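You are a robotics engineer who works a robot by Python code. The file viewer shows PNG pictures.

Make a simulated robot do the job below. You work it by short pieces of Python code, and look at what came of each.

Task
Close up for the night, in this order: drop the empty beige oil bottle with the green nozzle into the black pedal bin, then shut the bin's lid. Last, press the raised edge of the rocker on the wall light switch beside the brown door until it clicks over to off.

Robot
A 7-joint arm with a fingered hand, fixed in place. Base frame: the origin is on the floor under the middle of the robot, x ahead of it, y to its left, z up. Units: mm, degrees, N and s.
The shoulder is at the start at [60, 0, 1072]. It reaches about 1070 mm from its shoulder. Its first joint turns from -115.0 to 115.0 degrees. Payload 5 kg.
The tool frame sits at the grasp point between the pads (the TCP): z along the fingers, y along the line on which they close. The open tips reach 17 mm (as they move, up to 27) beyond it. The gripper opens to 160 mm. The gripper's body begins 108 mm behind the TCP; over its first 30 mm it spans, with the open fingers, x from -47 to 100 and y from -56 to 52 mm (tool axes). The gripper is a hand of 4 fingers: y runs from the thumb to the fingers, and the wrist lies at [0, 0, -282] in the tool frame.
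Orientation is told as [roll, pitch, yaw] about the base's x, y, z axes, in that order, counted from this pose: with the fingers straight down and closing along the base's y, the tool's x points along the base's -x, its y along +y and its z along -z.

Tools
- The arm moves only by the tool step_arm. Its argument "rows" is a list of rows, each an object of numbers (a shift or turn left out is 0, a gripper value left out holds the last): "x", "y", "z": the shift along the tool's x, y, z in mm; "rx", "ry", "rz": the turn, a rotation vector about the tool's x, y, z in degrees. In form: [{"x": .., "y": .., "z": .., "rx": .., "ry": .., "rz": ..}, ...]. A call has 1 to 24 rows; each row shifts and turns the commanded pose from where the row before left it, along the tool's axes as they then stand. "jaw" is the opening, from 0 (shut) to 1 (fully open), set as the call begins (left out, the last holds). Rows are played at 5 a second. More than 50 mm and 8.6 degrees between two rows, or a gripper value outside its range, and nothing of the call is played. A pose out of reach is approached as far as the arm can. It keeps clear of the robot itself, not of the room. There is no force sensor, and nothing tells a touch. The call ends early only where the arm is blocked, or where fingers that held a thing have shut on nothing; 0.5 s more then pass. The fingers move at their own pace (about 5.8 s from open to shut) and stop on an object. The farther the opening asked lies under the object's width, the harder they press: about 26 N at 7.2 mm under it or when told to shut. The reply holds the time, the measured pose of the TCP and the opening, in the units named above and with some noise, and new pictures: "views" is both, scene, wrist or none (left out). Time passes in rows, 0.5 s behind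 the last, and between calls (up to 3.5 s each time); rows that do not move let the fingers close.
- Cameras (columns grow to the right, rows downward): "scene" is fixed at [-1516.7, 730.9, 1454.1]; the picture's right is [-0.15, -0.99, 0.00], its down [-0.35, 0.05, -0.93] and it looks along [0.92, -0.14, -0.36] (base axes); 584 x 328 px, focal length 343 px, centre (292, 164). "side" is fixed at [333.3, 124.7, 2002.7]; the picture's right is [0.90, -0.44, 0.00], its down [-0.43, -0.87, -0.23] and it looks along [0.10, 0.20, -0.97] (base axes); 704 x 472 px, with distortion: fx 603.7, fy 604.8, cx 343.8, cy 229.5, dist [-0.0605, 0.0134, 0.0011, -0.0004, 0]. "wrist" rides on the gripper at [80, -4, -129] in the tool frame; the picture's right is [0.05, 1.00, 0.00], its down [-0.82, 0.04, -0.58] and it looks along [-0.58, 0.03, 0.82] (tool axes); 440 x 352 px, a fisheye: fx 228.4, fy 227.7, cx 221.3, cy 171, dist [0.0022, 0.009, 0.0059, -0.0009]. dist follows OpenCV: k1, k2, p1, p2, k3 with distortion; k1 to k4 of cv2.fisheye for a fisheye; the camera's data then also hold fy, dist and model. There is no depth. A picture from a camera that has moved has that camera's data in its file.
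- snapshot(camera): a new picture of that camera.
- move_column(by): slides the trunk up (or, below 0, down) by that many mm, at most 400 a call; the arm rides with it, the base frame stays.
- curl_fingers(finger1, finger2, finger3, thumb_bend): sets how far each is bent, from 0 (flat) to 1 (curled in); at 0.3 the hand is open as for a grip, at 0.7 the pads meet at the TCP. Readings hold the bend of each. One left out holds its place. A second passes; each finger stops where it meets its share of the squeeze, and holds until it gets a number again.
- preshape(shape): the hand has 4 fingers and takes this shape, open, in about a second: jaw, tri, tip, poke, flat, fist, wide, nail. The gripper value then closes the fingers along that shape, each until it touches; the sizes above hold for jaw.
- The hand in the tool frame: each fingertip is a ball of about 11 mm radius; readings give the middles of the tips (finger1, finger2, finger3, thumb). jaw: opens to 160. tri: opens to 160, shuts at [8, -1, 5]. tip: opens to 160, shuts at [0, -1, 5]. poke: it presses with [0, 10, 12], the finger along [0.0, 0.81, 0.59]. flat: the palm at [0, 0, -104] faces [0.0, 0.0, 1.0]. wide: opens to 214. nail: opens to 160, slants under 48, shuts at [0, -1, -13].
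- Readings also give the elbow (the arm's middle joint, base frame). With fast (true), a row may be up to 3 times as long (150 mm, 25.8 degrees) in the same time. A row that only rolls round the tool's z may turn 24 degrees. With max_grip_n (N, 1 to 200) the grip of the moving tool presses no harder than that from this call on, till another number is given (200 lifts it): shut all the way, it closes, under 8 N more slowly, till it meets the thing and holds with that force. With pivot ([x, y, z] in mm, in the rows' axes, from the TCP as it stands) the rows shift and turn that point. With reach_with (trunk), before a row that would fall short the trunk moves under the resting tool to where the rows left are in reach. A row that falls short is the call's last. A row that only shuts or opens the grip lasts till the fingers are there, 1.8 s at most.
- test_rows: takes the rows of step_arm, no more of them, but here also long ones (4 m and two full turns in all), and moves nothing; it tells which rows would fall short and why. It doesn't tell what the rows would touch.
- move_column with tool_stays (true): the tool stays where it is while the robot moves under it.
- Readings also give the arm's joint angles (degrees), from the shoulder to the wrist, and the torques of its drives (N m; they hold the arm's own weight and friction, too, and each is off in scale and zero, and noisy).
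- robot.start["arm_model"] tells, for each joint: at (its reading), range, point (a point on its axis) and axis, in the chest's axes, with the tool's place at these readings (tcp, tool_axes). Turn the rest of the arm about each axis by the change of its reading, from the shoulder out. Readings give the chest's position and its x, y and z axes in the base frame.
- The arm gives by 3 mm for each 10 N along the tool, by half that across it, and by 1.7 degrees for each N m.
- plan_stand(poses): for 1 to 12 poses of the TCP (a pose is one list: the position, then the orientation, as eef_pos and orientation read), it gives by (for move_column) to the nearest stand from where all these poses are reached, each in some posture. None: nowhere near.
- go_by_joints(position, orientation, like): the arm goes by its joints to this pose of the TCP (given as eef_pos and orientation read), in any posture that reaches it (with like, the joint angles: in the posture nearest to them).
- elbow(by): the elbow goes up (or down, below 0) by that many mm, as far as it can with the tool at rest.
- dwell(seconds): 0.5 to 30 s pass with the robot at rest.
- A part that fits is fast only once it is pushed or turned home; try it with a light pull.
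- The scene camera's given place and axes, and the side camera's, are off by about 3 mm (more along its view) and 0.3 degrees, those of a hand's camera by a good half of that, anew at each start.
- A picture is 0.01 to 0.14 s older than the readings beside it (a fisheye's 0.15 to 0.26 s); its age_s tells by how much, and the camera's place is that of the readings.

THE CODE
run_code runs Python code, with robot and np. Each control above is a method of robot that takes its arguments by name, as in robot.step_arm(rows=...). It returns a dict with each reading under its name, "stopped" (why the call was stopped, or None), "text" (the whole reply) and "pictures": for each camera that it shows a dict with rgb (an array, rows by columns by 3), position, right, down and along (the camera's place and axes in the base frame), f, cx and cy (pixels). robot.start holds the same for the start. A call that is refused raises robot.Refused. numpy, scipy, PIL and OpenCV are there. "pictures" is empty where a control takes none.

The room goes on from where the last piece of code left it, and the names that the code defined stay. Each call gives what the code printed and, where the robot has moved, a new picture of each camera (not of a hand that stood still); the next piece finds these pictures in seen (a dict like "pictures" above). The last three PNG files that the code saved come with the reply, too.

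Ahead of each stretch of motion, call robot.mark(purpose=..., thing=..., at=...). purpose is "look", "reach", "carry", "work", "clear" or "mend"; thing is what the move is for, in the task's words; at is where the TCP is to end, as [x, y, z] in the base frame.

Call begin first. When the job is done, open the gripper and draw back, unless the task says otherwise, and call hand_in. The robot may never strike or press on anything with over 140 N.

Request:
begin()

```text
The code runs in /workdir/runs/start0.
clock: 0.0
eef_pos: [221.6, 498.9, 1340.8]
orientation: [-0.1, 0.1, 0.0]
width: 160.0
shape: jaw
bend: [0.3, 0.3, 0.3, 0.3]
fingertips: [[29.8, 89.8, 6.8], [0.3, 89.8, 7.2], [-30.3, 90.1, 6.8], [0.0, -91.9, 4.2]]
joint angles: [-61.8, 24.0, 20.6, 40.2, -79.2, 159.3, -83.4]
joint torques: [-3.3, -18.93, 1.04, -8.69, 0.23, 0.21, -0.14]
elbow: [138.6, 174.9, 1410.3]
trunk travel left (down, up): [-681.0, 309.0]
chest position: [-0.3, 0.5, 1071.0]
chest axes: [[1.0, 0.0004, 0.0], [-0.0004, 1.0, -0.0002], [0.0, 0.0002, 1.0]]
at 0 s; pictures: scene, wrist, side
```

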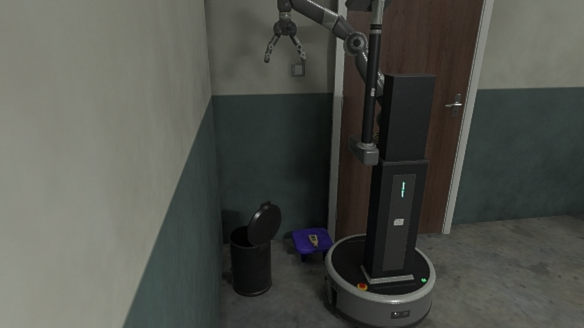

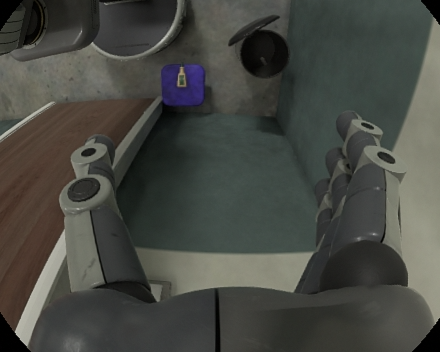

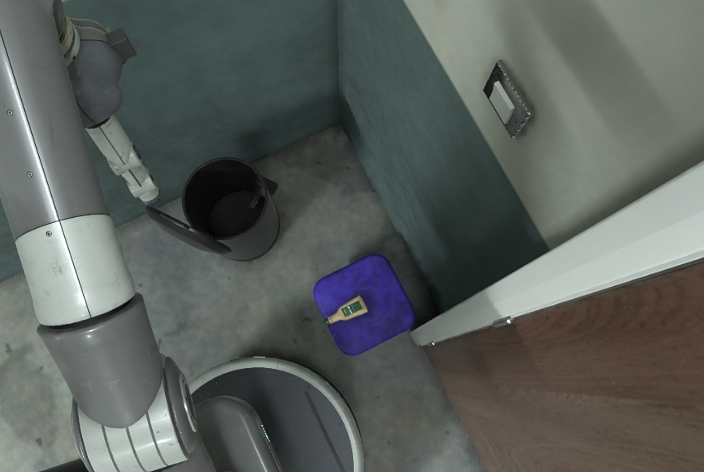

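```python
from PIL import Image
import cv2, json
S=robot.start
print(S.keys())
for k,v in S.items():
    if k not in('pictures','text'): print(k,v)
for c,p in S['pictures'].items():
    print(c,{k:v for k,v in p.items() if k!='rgb'})
def crop(p,x0,y0,x1,y1,s,name,gamma=1.0):
    im=p['rgb'][y0:y1,x0:x1].astype(float)/255
    im=(im**gamma*255).astype(np.uint8)
    im=cv2.resize(im,None,fx=s,fy=s,interpolation=cv2.INTER_CUBIC)
    im=np.ascontiguousarray(im)
    st=10 if (x1-x0)<150 else 20
    for x in range((x0//st+1)*st,x1,st):
        X=int((x-x0+.5)*s); cv2.line(im,(X,0),(X,6),(255,255,0),1); cv2.putText(im,str(x),(X-12,18),0,.35,(255,255,0),1)
    for y in range((y0//st+1)*st,y1,st):
        Y=int((y-y0+.5)*s); cv2.line(im,(0,Y),(6,Y),(255,255,0),1); cv2.putText(im,str(y),(8,Y+4),0,.35,(255,255,0),1)
    Image.fromarray(im).save(name)
    return im
P=S['pictures']
crop(P['side'],300,240,430,370,7,'a.png')
crop(P['side'],130,140,300,280,6,'b.png',.55)
crop(P['scene'],215,190,345,305,8,'c.png',.6);
```

```text
dict_keys(['stopped', 'text', 'clock', 'eef_pos', 'orientation', 'width', 'shape', 'bend', 'fingertips', 'joint angles', 'joint torques', 'elbow', 'trunk travel left (down, up)', 'chest position', 'chest axes', 'pictures', 'arm_model'])
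stopped None
clock 0.0
eef_pos [221.6, 498.9, 1340.8]
orientation [-0.1, 0.1, 0.0]
width 160.0
shape jaw
bend [0.3, 0.3, 0.3, 0.3]
fingertips [[29.8, 89.8, 6.8], [0.3, 89.8, 7.2], [-30.3, 90.1, 6.8], [0.0, -91.9, 4.2]]
joint angles [-61.8, 24.0, 20.6, 40.2, -79.2, 159.3, -83.4]
joint torques [-3.3, -18.93, 1.04, -8.69, 0.23, 0.21, -0.14]
elbow [138.6, 174.9, 1410.3]
trunk travel left (down, up) [-681.0, 309.0]
chest position [-0.3, 0.5, 1071.0]
chest axes [[1.0, 0.0004, 0.0], [-0.0004, 1.0, -0.0002], [0.0, 0.0002, 1.0]]
arm_model {'at': [-61.8, 24.03, 20.6, 40.19, -79.17, 159.3, -83.4], 'range': [[-112.0, 112.0], [-18.0, 155.0], [-147.0, 147.0], [2.0, 147.0], [-164.0, 164.0], [-164.0, 164.0], [-172.0, 172.0]], 'point': [[60.0, -0.2, -99.9], [60.0, -0.2, 0.1], [82.3, 41.4, 106.1], [138.1, 174.9, 338.4], [166.3, 265.4, 430.1], [221.8, 497.3, 550.9], [221.8, 497.4, 480.9]], 'axis': [[0.0, 0.0002, -1.0], [-0.8813, 0.4725, 0.0001], [0.1924, 0.3586, 0.9134], [-0.9768, 0.159, 0.1433], [0.2075, 0.8676, 0.4519], [-0.0998, 0.8606, -0.4995], [0.0, 0.0008, -1.0]], 'slides': [False, False, False, False, False, False, False], 'tcp': [221.8, 497.5, 269.2], 'tool_axes': [[-1.0, -0.0002, 0.0], [-0.0002, 1.0, 0.0008], [0.0, 0.0008, -1.0]]}
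scene {'position': array([-1516.7,   730.9,  1454.1]), 'right': array([-0.1515, -0.9885,  0.    ]), 'down': array([-0.3517,  0.0539, -0.9346]), 'along': array([ 0.9238, -0.1416, -0.3558]), 'f': 342.7, 'cx': 292.0, 'cy': 164.0, 'age_s': 0.125}
wrist {'position': array([ 140.4,  494. , 1470. ]), 'right': array([-0.0521,  0.9986,  0.0011]), 'down': array([0.8161, 0.0419, 0.5763]), 'along': array([ 0.5755,  0.0309, -0.8172]), 'f': 228.4, 'cx': 221.3, 'cy': 171.0, 'fy': 227.7, 'dist': array([ 0.0022,  0.009 ,  0.0059, -0.0009]), 'model': 'fisheye', 'age_s': 0.204}
side {'position': array([ 333.3,  124.7, 2002.7]), 'right': array([ 0.8964, -0.4432,  0.    ]), 'down': array([-0.4319, -0.8734, -0.225 ]), 'along': array([ 0.0997,  0.2017, -0.9744]), 'f': 603.7, 'cx': 343.8, 'cy': 229.5, 'fy': 604.8, 'dist': array([-0.0605,  0.0134,  0.0011, -0.0004,  0.    ]), 'model': 'radial', 'age_s': 0.107}
at 0 s; pictures: a.png, b.png, c.png
```

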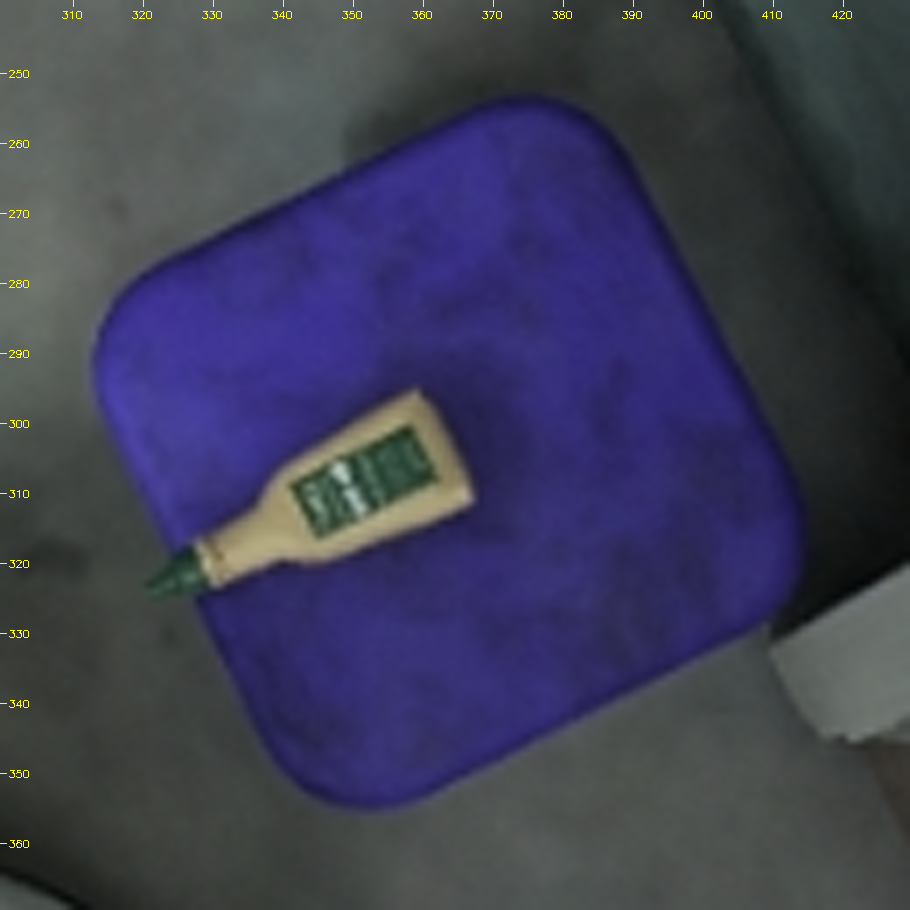

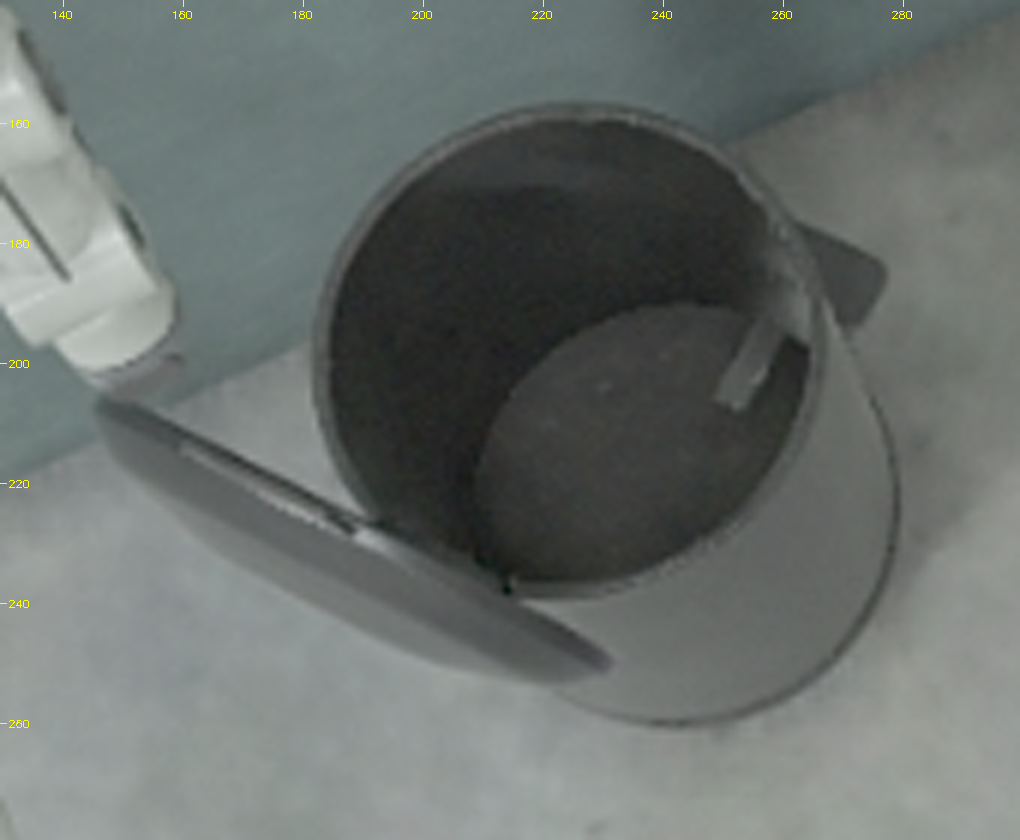

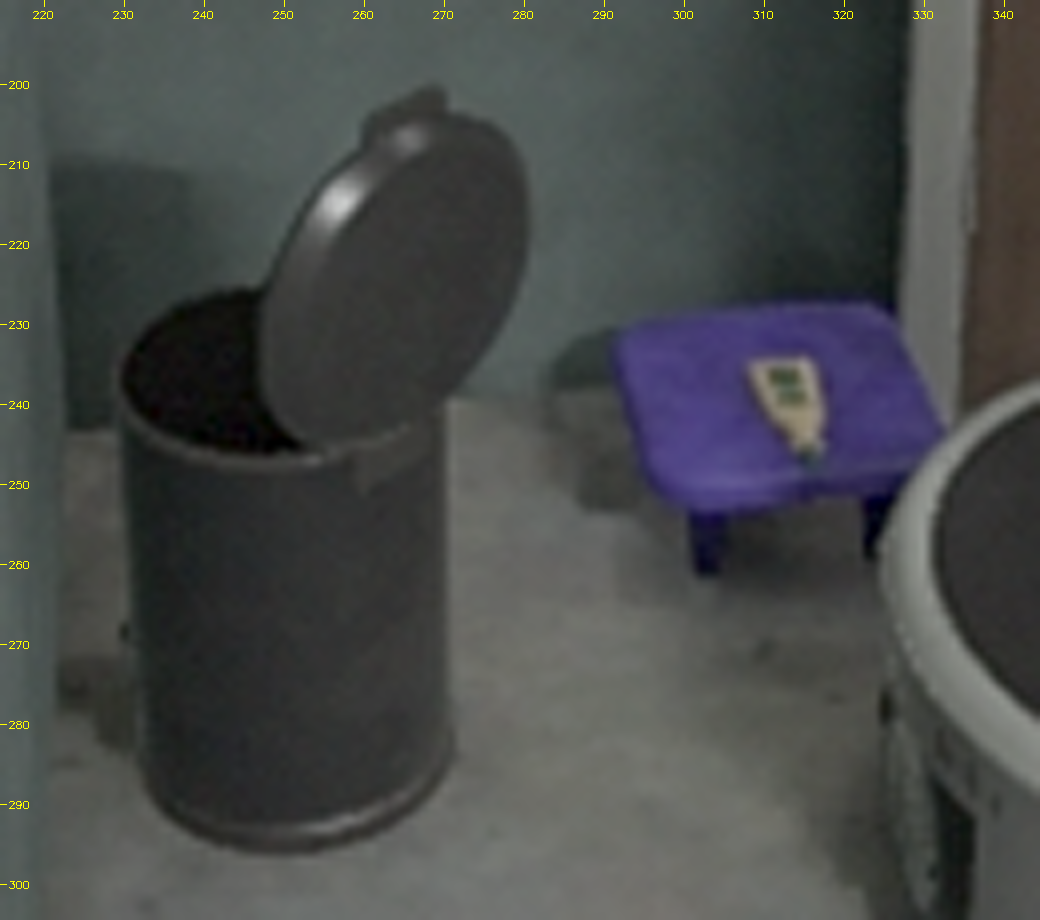

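```python
from scipy.spatial.transform import Rotation as Rot
from scipy.optimize import least_squares
np.set_printoptions(precision=2,suppress=True)
def ray(p,u,v):
    K=np.array([[p['f'],0,p['cx']],[0,p.get('fy',p['f']),p['cy']],[0,0,1.]])
    pt=np.array([[[u,v]]],float)
    if p.get('model')=='fisheye': n=cv2.fisheye.undistortPoints(pt,K,np.array(p['dist'],float))[0,0]
    elif 'dist' in p: n=cv2.undistortPoints(pt,K,np.array(p['dist'],float))[0,0]
    else: n=np.array([(u-p['cx'])/p['f'],(v-p['cy'])/p['f']])
    d=n[0]*np.array(p['right'])+n[1]*np.array(p['down'])+np.array(p['along'])
    return np.array(p['position'],float),d/np.linalg.norm(d)
def proj(p,X):
    X=np.atleast_2d(np.array(X,float))-p['position']
    c=np.stack([X@p['right'],X@p['down'],X@p['along']],1)
    fy=p.get('fy',p['f'])
    if p.get('model')=='fisheye':
        r=np.hypot(c[:,0],c[:,1]); th=np.arctan2(r,c[:,2]); k=p['dist']
        td=th*(1+k[0]*th**2+k[1]*th**4+k[2]*th**6+k[3]*th**8)
        x=c[:,0]/r*td; y=c[:,1]/r*td
    else:
        x=c[:,0]/c[:,2]; y=c[:,1]/c[:,2]
        if 'dist' in p:
            k1,k2,p1,p2,k3=p['dist']; r2=x*x+y*y; f=1+k1*r2+k2*r2**2+k3*r2**3
            x,y=x*f+2*p1*x*y+p2*(r2+2*x*x), y*f+p1*(r2+2*y*y)+2*p2*x*y
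    return np.stack([x*p['f']+p['cx'],y*fy+p['cy']],1)
def onplane(p,u,v,ax,val):
    o,d=ray(p,u,v); return o+d*(val-o[ax])/d[ax]
def tri(*obs):
    A=np.zeros((3,3));b=np.zeros(3);rs=[]
    for p,u,v in obs:
        o,d=ray(p,u,v);M=np.eye(3)-np.outer(d,d);A+=M;b+=M@o;rs.append((o,M))
    X=np.linalg.solve(A,b)
    return X,[round(float(np.linalg.norm(M@(X-o))),1) for o,M in rs]
def avg(cam,n=6):
    ps=[robot.snapshot(camera=cam)['pictures'][cam] for i in range(n)]
    p=dict(ps[-1]); p['rgb']=np.mean([q['rgb'].astype(float) for q in ps],0)
    for k in('position','right','down','along'): p[k]=np.mean([q[k] for q in ps],0)
    return p
r=robot.snapshot(camera='side'); print(r['text'])
A0={c:avg(c) for c in('scene','side','wrist')}
crop(A0['side'],470,50,550,150,9,'a.png')
crop(A0['scene'],280,55,320,85,20,'b.png',.7)
crop(A0['wrist'],150,5,300,120,7,'c.png',.6);
print(robot.snapshot(camera='side')['text'])
```

```text
taken
taken
at 0 s; pictures: a.png, b.png, c.png
```

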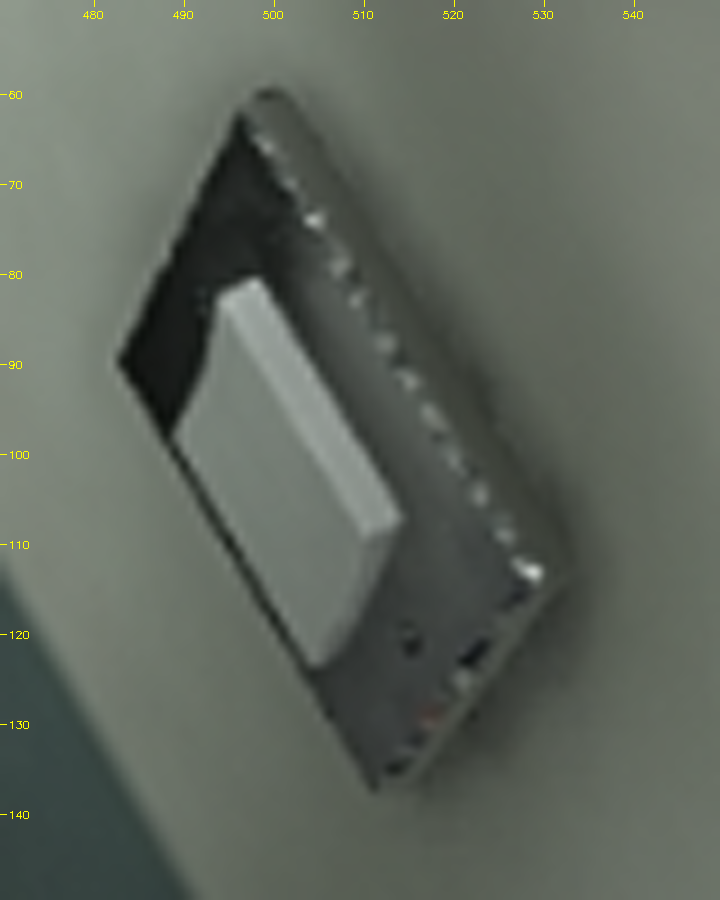

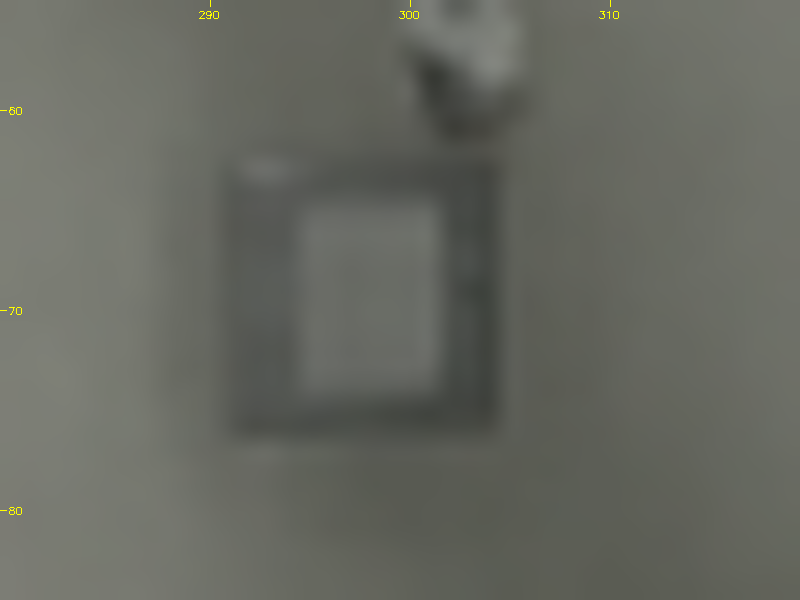

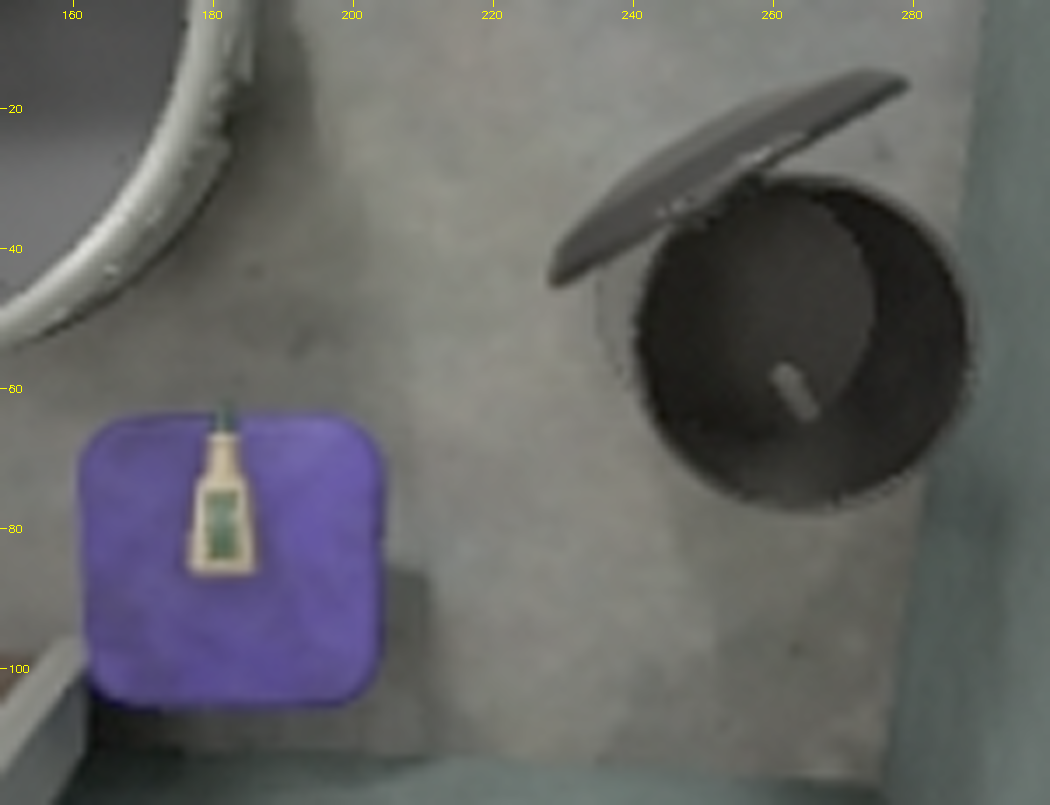

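```python
sc,sd,wr=A0['scene'],A0['side'],A0['wrist']
print('bottle corner L',tri((sd,359.5,295.3),(sc,308,234.5),(wr,186.2,86.6)))
print('bottle corner R',tri((sd,367.5,310.8),(sc,316.3,234.3),(wr,176.4,86.6)))
print('label',tri((sd,351.7,308.3),(sc,312.8,237.6),(wr,181.2,79.5)))
print('neck/green',tri((sd,329,320),(sc,316,246.2),(wr,181.6,66.2)))
print('tip',tri((sd,320,323.8),(sc,316.8,249),(wr,181.8,61.5)))
print('sw TL',tri((sd,496.5,62),(sc,290.7,62.3)))
print('sw TR',tri((sd,529.5,114),(sc,304.6,62.3)))
print('sw BL',tri((sd,482.5,89.5),(sc,290.9,76.3)))
print('sw BR',tri((sd,511,137.5),(sc,304.4,76.1)))
print('rk TL',tri((sd,493.7,82.5),(sc,294.5,64.8)))
print('rk TR',tri((sd,510.5,109),(sc,301.6,64.8)))
print('rk BL',tri((sd,488.6,98),(sc,294.5,74.1)))
print('rk BR',tri((sd,504,123.7),(sc,301.6,74.1)))
print('floor corner',onplane(sd,339,124,2,0),onplane(sc,223,243,2,0),onplane(wr,276,116,2,0))
print('left wall',onplane(sd,255,160,2,0),onplane(sd,135,216,2,0),onplane(sd,0,281,2,0))
print('front wall',onplane(sd,404,240,2,0),onplane(sd,430,288,2,0))
print('door frame',onplane(sd,410,332,2,0),onplane(sd,419,345,2,0))
# bin rim circle fit
def fitcirc(obs,x0):
    def f(x):
        o=[]
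        for p,pts in obs:
            t=np.linspace(0,2*np.pi,3000)
            C=np.stack([x[0]+x[3]*np.cos(t),x[1]+x[3]*np.sin(t),x[2]+0*t],1)
            q=proj(p,C)
            for a in pts: o.append(np.min(np.linalg.norm(q-a,axis=1)))
        return o
    r=least_squares(f,x0,diff_step=1e-3);return r.x,np.round(r.fun,1)
b=lambda X,Y:(130+X/6-.5,140+Y/6-.5)
c=lambda X,Y:(215+X/8-.5,190+Y/8-.5)
w=lambda X,Y:(150+X/7-.5,5+Y/7-.5)
print(fitcirc([(sd,[b(580,101),b(312,370),b(400,184),b(750,176),b(827,350),b(560,598),b(740,530),b(350,500)]),(sc,[c(114,380),c(240,286),c(280,468),c(170,443),c(160,317)]),(wr,[w(975,350),w(805,514),w(633,340),w(800,172),w(690,468)])],[250,650,350,115]))
print('lid tab',tri((sc,*c(400,102)),(sd,*b(260,478)),(wr,*w(735,180))))
print('lid tab L',tri((sc,*c(365,120)),(sd,*b(183,440))))
print('lid tab R',tri((sc,*c(440,87)),(sd,*b(355,528))))
crop(sd,130,140,300,280,6,'b.png',.55)
crop(sc,215,190,345,305,8,'c.png',.55);
crop(sc,230,0,450,328,3,'a.png',.7);
```

```text
bottle corner L (array([474.25, 307.52, 159.18]), [7.3, 6.8, 1.8])
bottle corner R (array([474.8 , 250.89, 156.3 ]), [3.5, 4.7, 1.5])
label (array([433.37, 281.1 , 158.33]), [5.8, 8.0, 4.1])
neck/green (array([355.75, 279.41, 142.09]), [4.1, 4.4, 3.1])
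tip (array([326.78, 280.74, 140.71]), [3.3, 4.0, 2.2])
sw TL (array([ 690.66,  394.57, 1282.93]), [6.7, 6.7])
sw TR (array([ 691.01,  308.37, 1283.36]), [4.0, 4.0])
sw BL (array([ 691.15,  394.54, 1198.1 ]), [5.4, 5.4])
sw BR (array([ 690.01,  309.3 , 1199.  ]), [3.4, 3.4])
rk TL (array([ 678.32,  373.56, 1269.25]), [5.4, 5.4])
rk TR (array([ 678.9 ,  329.37, 1269.28]), [4.3, 4.3])
rk BL (array([ 685.76,  373.32, 1212.41]), [4.2, 4.2])
rk BR (array([ 685.65,  328.54, 1212.19]), [3.2, 3.2])
floor corner [693.31 891.35   0.  ] [706.09 908.71   0.  ] [686.87 905.33   0.  ]
left wall [369.88 901.     0.  ] [-85.48 901.12   0.  ] [-588.88  897.24    0.  ]
front wall [705.16 416.02   0.  ] [707.4  232.67   0.  ]
door frame [580.3  133.96   0.  ] [587.22  83.59   0.  ]
(array([237.18, 705.68, 340.74, 122.76]), array([0.5, 0.1, 1.5, 0.7, 0.7, 0.2, 0.5, 0.7, 1.3, 0.6, 0.2, 0.2, 0.9,
       0.1, 0. , 1.3, 0.2, 0.9]))
lid tab (array([125.44, 618.95, 609.86]), [9.0, 4.9, 7.5])
lid tab L (array([100.18, 648.86, 611.27]), [4.2, 4.2])
lid tab R (array([148.24, 591.02, 605.75]), [8.4, 8.4])
at 0 s; pictures: b.png, c.png, a.png
```

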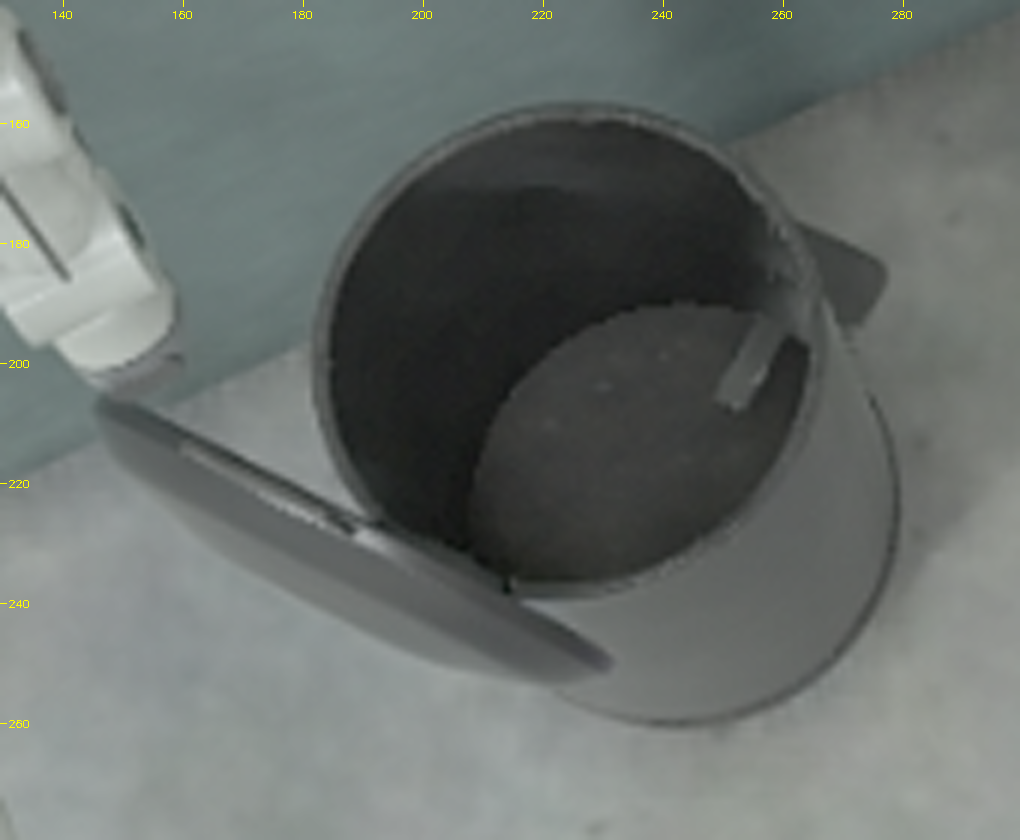

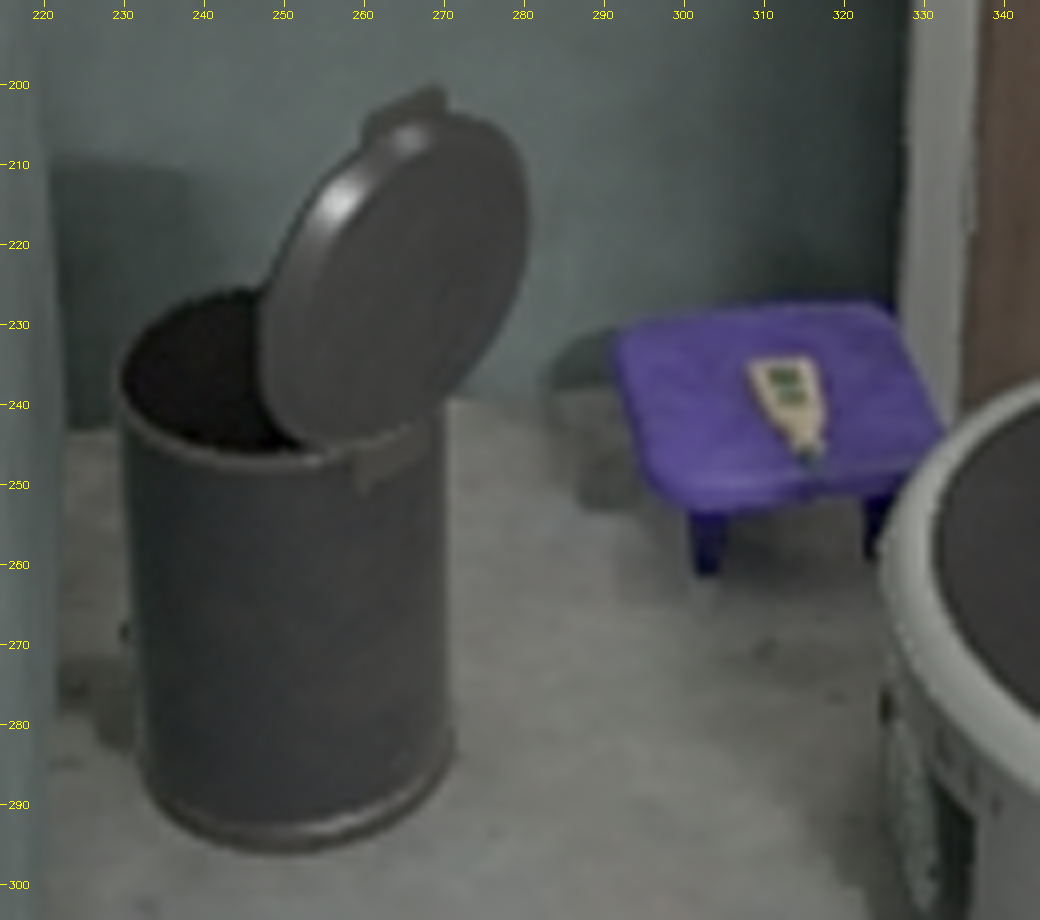

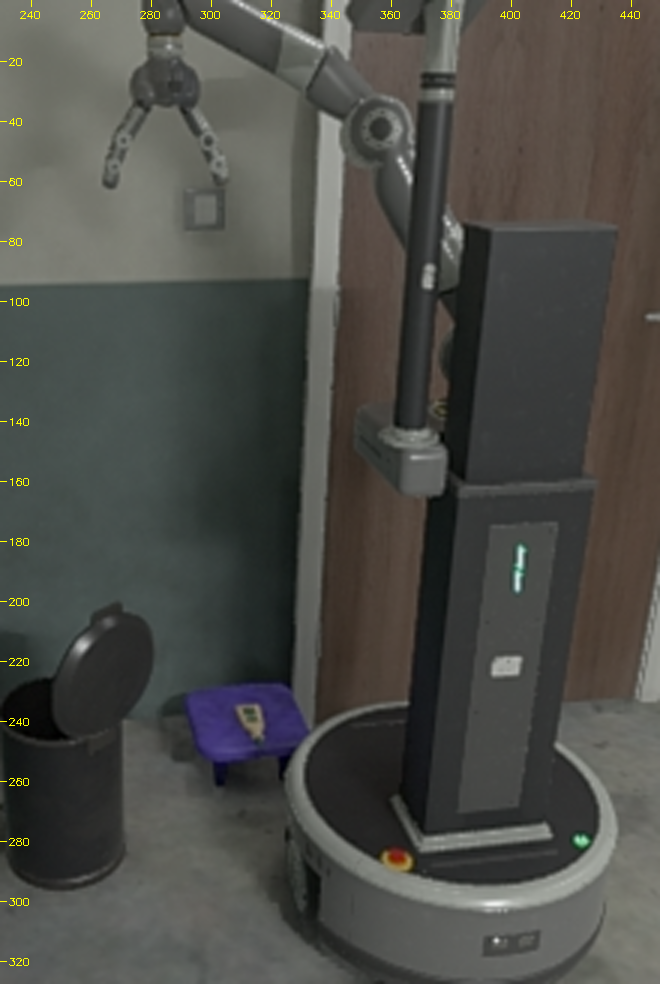

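```python
R0=np.diag([-1.,1,-1])
def Rof(o): return Rot.from_euler('xyz',o,degrees=True).as_matrix()@R0
def oof(R): return Rot.from_matrix(R@R0.T).as_euler('xyz',degrees=True)
def rows_from(p0,Ra,poses):
    rows=[];p=np.array(p0,float);R=Ra
    for q,Q in poses:
        d=R.T@(np.array(q)-p); rv=Rot.from_matrix(R.T@Q).as_rotvec(degrees=True)
        rows.append(dict(zip(('x','y','z','rx','ry','rz'),[round(float(v),3) for v in (*d,*rv)]))); p=np.array(q,float);R=Q
    return rows
for ps in ([[435,280,155,0,0,0]],[[271,706,310,0,0,0]],[[435,280,155,0,0,0],[271,706,310,0,0,0],[300,760,370,0,0,0],[70,570,560,0,0,0],[680,351,1262,0,-90,0]]):
    print(robot.plan_stand(poses=ps)['text'])
print(robot.test_rows(rows=rows_from(S['eef_pos'],Rof(S['orientation']),[([330,390,850],R0),([435,280,400],R0),([435,280,155],R0)]))['text'])
# stool: fit rounded square at height z to silhouettes
def mask_pts(p,box):
    x0,y0,x1,y1=box
    im=cv2.resize(p['rgb'][y0:y1,x0:x1].astype(np.float32),None,fx=8,fy=8,interpolation=cv2.INTER_CUBIC)
    v=im[...,2]-im[...,1]; th=np.percentile(v[v>15],50)*.4
    cs,_=cv2.findContours((v>th).astype(np.uint8),cv2.RETR_EXTERNAL,cv2.CHAIN_APPROX_NONE)
    cc=max(cs,key=len)[:,0,:]
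    return (cc+.5)/8-.5+[x0,y0]
for z in (110,120,130,140):
    for nm,p,box in (('side',sd,(300,240,430,370)),('wrist',wr,(150,55,215,115)),('scene',sc,(285,220,340,256))):
        q=np.array([onplane(p,u,v,2,z) for u,v in mask_pts(p,box)[::3]])
        print(z,nm,q.min(0)[:2],q.max(0)[:2],np.ptp(q,axis=0)[:2])
print('leg foot',onplane(sc,302.8,261.5,2,0))
crop(sc,285,220,340,268,18,'c.png',.6);
```

```text
by: -300.0
by: -400.0
by: None
would fall short: row 3 (row 3: the arm would meet the robot's body; short by 97.0 mm and 0.0 degrees; the last pose is in reach with the trunk moved by -100.0 mm; with reach_with the robot looks for a place from which the rows are in reach)
fingertips at the last pose, as now bent (base frame): [[407.0, 372.0, 148.0], [437.0, 372.0, 148.0], [467.0, 372.0, 148.0], [437.0, 190.0, 151.0]]
110 side [342.91 142.78] [610.59 409.46] [267.68 266.68]
110 wrist [339.31 143.81] [610.65 411.28] [271.34 267.48]
110 scene [315.45 149.19] [646.67 419.13] [331.22 269.94]
120 side [342.86 142.68] [609.13 407.96] [266.27 265.28]
120 wrist [337.85 146.38] [607.19 411.89] [269.34 265.51]
120 scene [301.82 153.51] [630.57 421.45] [328.75 267.94]
130 side [342.81 142.59] [607.66 406.45] [264.85 263.87]
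130 wrist [336.39 148.96] [603.73 412.5 ] [267.35 263.54]
130 scene [288.19 157.84] [614.48 423.77] [326.29 265.93]
140 side [342.76 142.49] [606.2  404.95] [263.44 262.46]
140 wrist [334.92 151.53] [600.28 413.11] [265.35 261.58]
140 scene [274.56 162.17] [598.38 426.09] [323.82 263.92]
leg foot [398.79 362.71   0.  ]
at 0 s; pictures: scene, wrist, side, c.png
```

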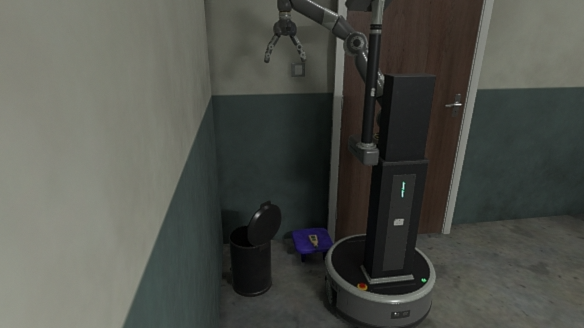

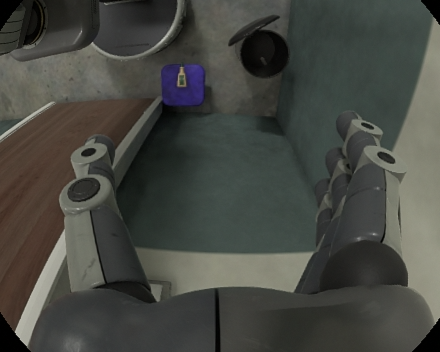

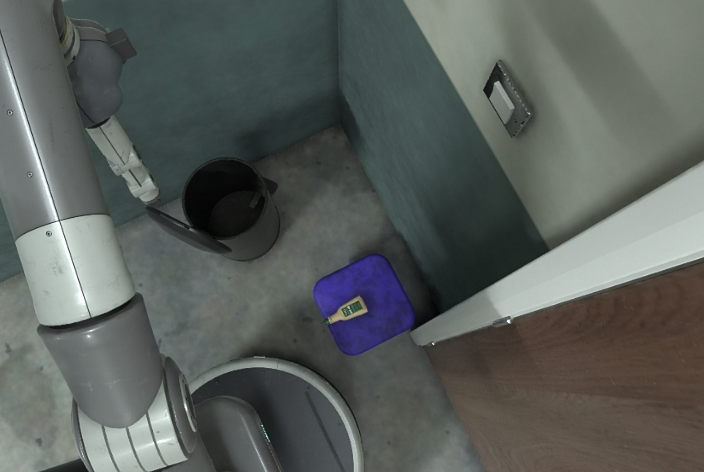

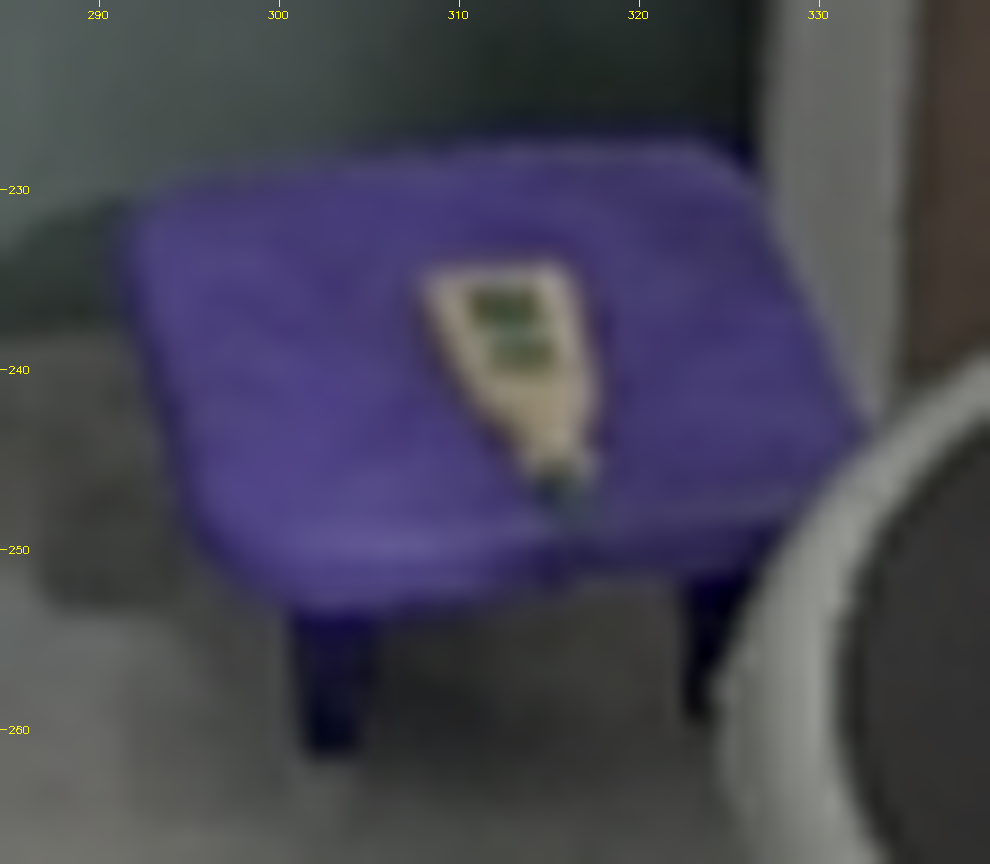

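```python
for ps in ([[435,280,155,0,0,0],[435,280,450,0,0,0],[271,706,310,0,0,0],[271,706,480,0,0,0]],
           [[435,280,155,0,0,0],[271,706,310,0,0,0],[300,760,380,0,0,0],[70,570,560,0,0,0],[200,650,680,0,0,0]],
           [[680,351,1262,0,-90,0]],[[600,351,1262,0,-90,0]],[[680,351,1262,0,-90,-30]],[[680,351,1262,0,-110,0]]):
    print(robot.plan_stand(poses=ps)['text'])
AM=S['arm_model']
def fk(q,chest):
    pts=[np.array(p,float) for p in AM['point']]+[np.array(AM['tcp'],float)]
    ax=[np.array(a,float)/np.linalg.norm(a) for a in AM['axis']]
    T=np.array(AM['tool_axes'],float).T
    for i in range(7):
        Q=Rot.from_rotvec(ax[i]*np.radians(q[i]-AM['at'][i])).as_matrix()
        for j in range(i+1,8): pts[j]=pts[i]+Q@(pts[j]-pts[i])
        for j in range(i+1,7): ax[j]=Q@ax[j]
        T=Q@T
    return np.array(pts)+chest,T
print(fk([0,0,0,0,0,0,0],np.zeros(3)))
print('base rim',[onplane(sd,u,v,2,250).round() for u,v in ((260,356),(320,376),(361,440))])
```

```text
by: -400.0
by: None
by: 0.0
by: 0.0
by: 100.0
by: 0.0
(array([[  60.  ,   -0.2 ,  -99.9 ],
       [  60.02,   -0.21,    0.1 ],
       [  59.98,   -0.22,  116.13],
       [  99.51,   -0.26,  386.94],
       [  59.93,   -0.31,  512.75],
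       [  59.97,   -0.38,  780.05],
       [  59.96,   -0.35,  850.05],
       [  60.01,   -0.4 , 1061.75]]), array([[-0., -1., -0.],
       [ 1., -0., -0.],
       [ 0., -0.,  1.]]))
base rim [array([135., 262., 250.]), array([264., 137., 250.]), array([290., -70., 250.])]
at 0 s; pictures: scene, wrist, side
```

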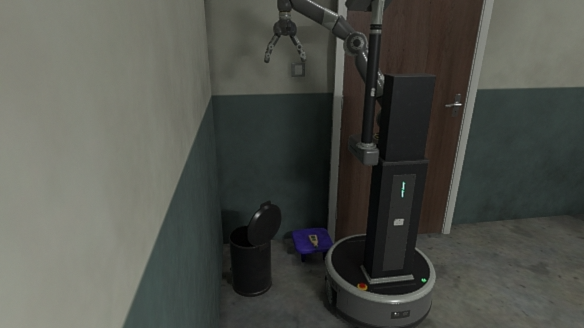

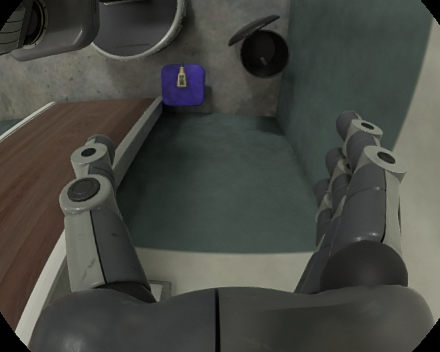

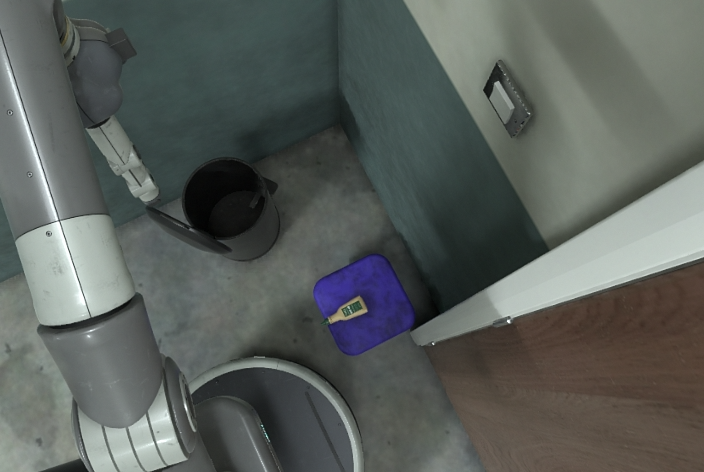

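```python
from scipy.interpolate import CubicSpline, PchipInterpolator
from scipy.spatial.transform import Slerp
def path(pts,Rs=None,step=45,rstep=7.5,ease=True,n=None):
    pts=np.array(pts,float)
    if Rs is None: Rs=[R0]*len(pts)
    RR=Rot.from_matrix(np.array(Rs))
    seg=np.maximum(np.linalg.norm(np.diff(pts,axis=0),axis=1)/step,np.degrees((RR[:-1].inv()*RR[1:]).magnitude())/rstep)
    s=np.r_[0,np.cumsum(seg)]
    f=PchipInterpolator(s,pts); g=Slerp(s,RR)
    u=np.linspace(0,s[-1],2000);Pp=f(u);G=g(u)
    L=np.r_[0,np.cumsum(np.maximum(np.linalg.norm(np.diff(Pp,axis=0),axis=1)/step,np.degrees((G[:-1].inv()*G[1:]).magnitude())/rstep))]
    if n is None: n=int(np.ceil(L[-1]+(1.6 if ease else 0)))
    wts=np.ones(n)
    if ease and n>=4: wts[[0,-1]]=.4; wts[[1,-2]]=.8
    t=np.clip(np.interp(np.cumsum(wts)/wts.sum()*L[-1],L,u),0,s[-1])
    return [(f(x),g(x).as_matrix()) for x in t]
robot.mark(purpose='reach',thing='beige oil bottle with the green nozzle',at=[435,280,160])
r=robot.move_column(by=-380); print(r['text'])
ps=path([r['eef_pos'],[400,320,480],[435,280,280]],[Rof(r['orientation']),R0,R0])
rows=rows_from(r['eef_pos'],Rof(r['orientation']),ps+[([435,280,158],R0),([400,380,430],R0),([271,706,430],R0),([271,706,325],R0)])
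print(len(rows),robot.test_rows(rows=rows)['text'])
```

```text
clock: 5.1
eef_pos: [221.7, 497.7, 961.6]
orientation: [0.0, 0.1, 0.0]
width: 160.0
shape: jaw
bend: [0.3, 0.3, 0.3, 0.3]
fingertips: [[29.8, 89.8, 6.8], [0.3, 89.8, 7.2], [-30.3, 90.1, 6.8], [0.0, -91.9, 4.2]]
joint angles: [-62.0, 24.1, 20.4, 39.9, -79.5, 159.7, -83.8]
joint torques: [-3.74, -18.62, 0.71, -8.79, 0.12, 0.27, -0.14]
elbow: [141.3, 173.5, 1028.8]
trunk travel left (down, up): [-301.0, 689.0]
chest position: [0.3, 0.2, 692.4]
chest axes: [[1.0, 0.0, 0.0], [0.0, 1.0, -0.0003], [0.0, 0.0003, 1.0]]
23 every row is in reach
fingertips at the last pose, as now bent (base frame): [[242.0, 796.0, 318.0], [272.0, 796.0, 318.0], [302.0, 796.0, 318.0], [272.0, 614.0, 321.0]]
at 5 s; pictures: scene, wrist, side
```

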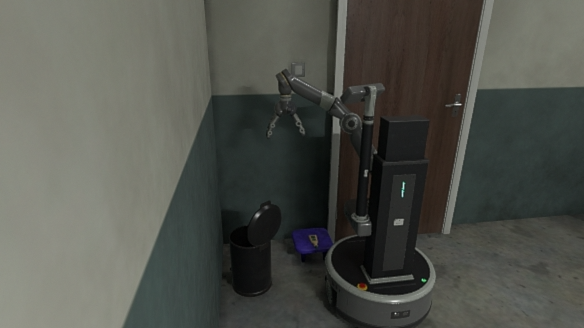

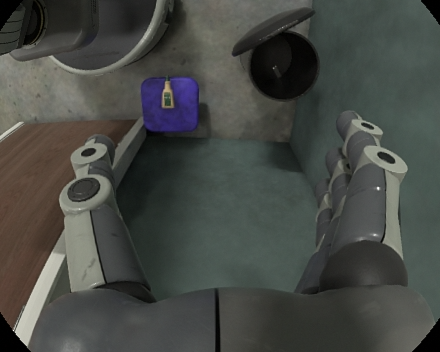

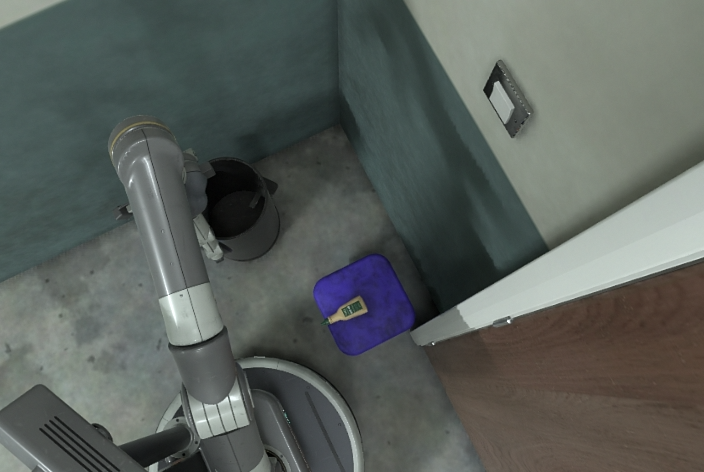

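```python
A1={c:avg(c,5) for c in('scene','side','wrist')}
def show(r): print({k:r[k] for k in('stopped','clock','eef_pos','orientation','width','bend','fingertips','joint angles','joint torques','elbow','chest position')})
def go(pts,Rs=None,step=45,rstep=7.5,ease=True,n=None,**kw):
    global r
    p0=np.array(r['eef_pos']);Ra=Rof(r['orientation'])
    if Rs is None: Rs=[R0]*len(pts)
    rows=rows_from(p0,Ra,path([p0]+list(pts),[Ra]+list(Rs),step,rstep,ease,n))
    r=robot.step_arm(rows=rows,**kw); print(len(rows),'rows'); show(r)
go([[400,320,480],[435,280,265]],jaw=0.6)
A2={c:avg(c,5) for c in('wrist',)}
crop(A2['wrist'],130,20,330,220,5,'a.png',.8)
crop(A1['wrist'],130,0,330,140,5,'b.png',.6);
```

```text
19 rows
{'stopped': None, 'clock': 9.3, 'eef_pos': [437.0, 278.2, 264.3], 'orientation': [-0.1, 0.2, 0.0], 'width': 94.7, 'bend': [0.46, 0.46, 0.46, 0.47], 'fingertips': [[30.6, 58.4, 5.5], [0.2, 57.4, 6.1], [-29.8, 57.6, 5.7], [-0.6, -59.8, 4.0]], 'joint angles': [-29.9, 50.2, 7.4, 113.8, -24.4, 19.9, -41.8], 'joint torques': [-3.33, -22.47, 0.76, -3.77, 0.29, 0.13, -0.06], 'elbow': [338.5, 165.6, 911.2], 'chest position': [0.3, 0.1, 692.5]}
at 9 s; pictures: scene, wrist, side, a.png, b.png
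```

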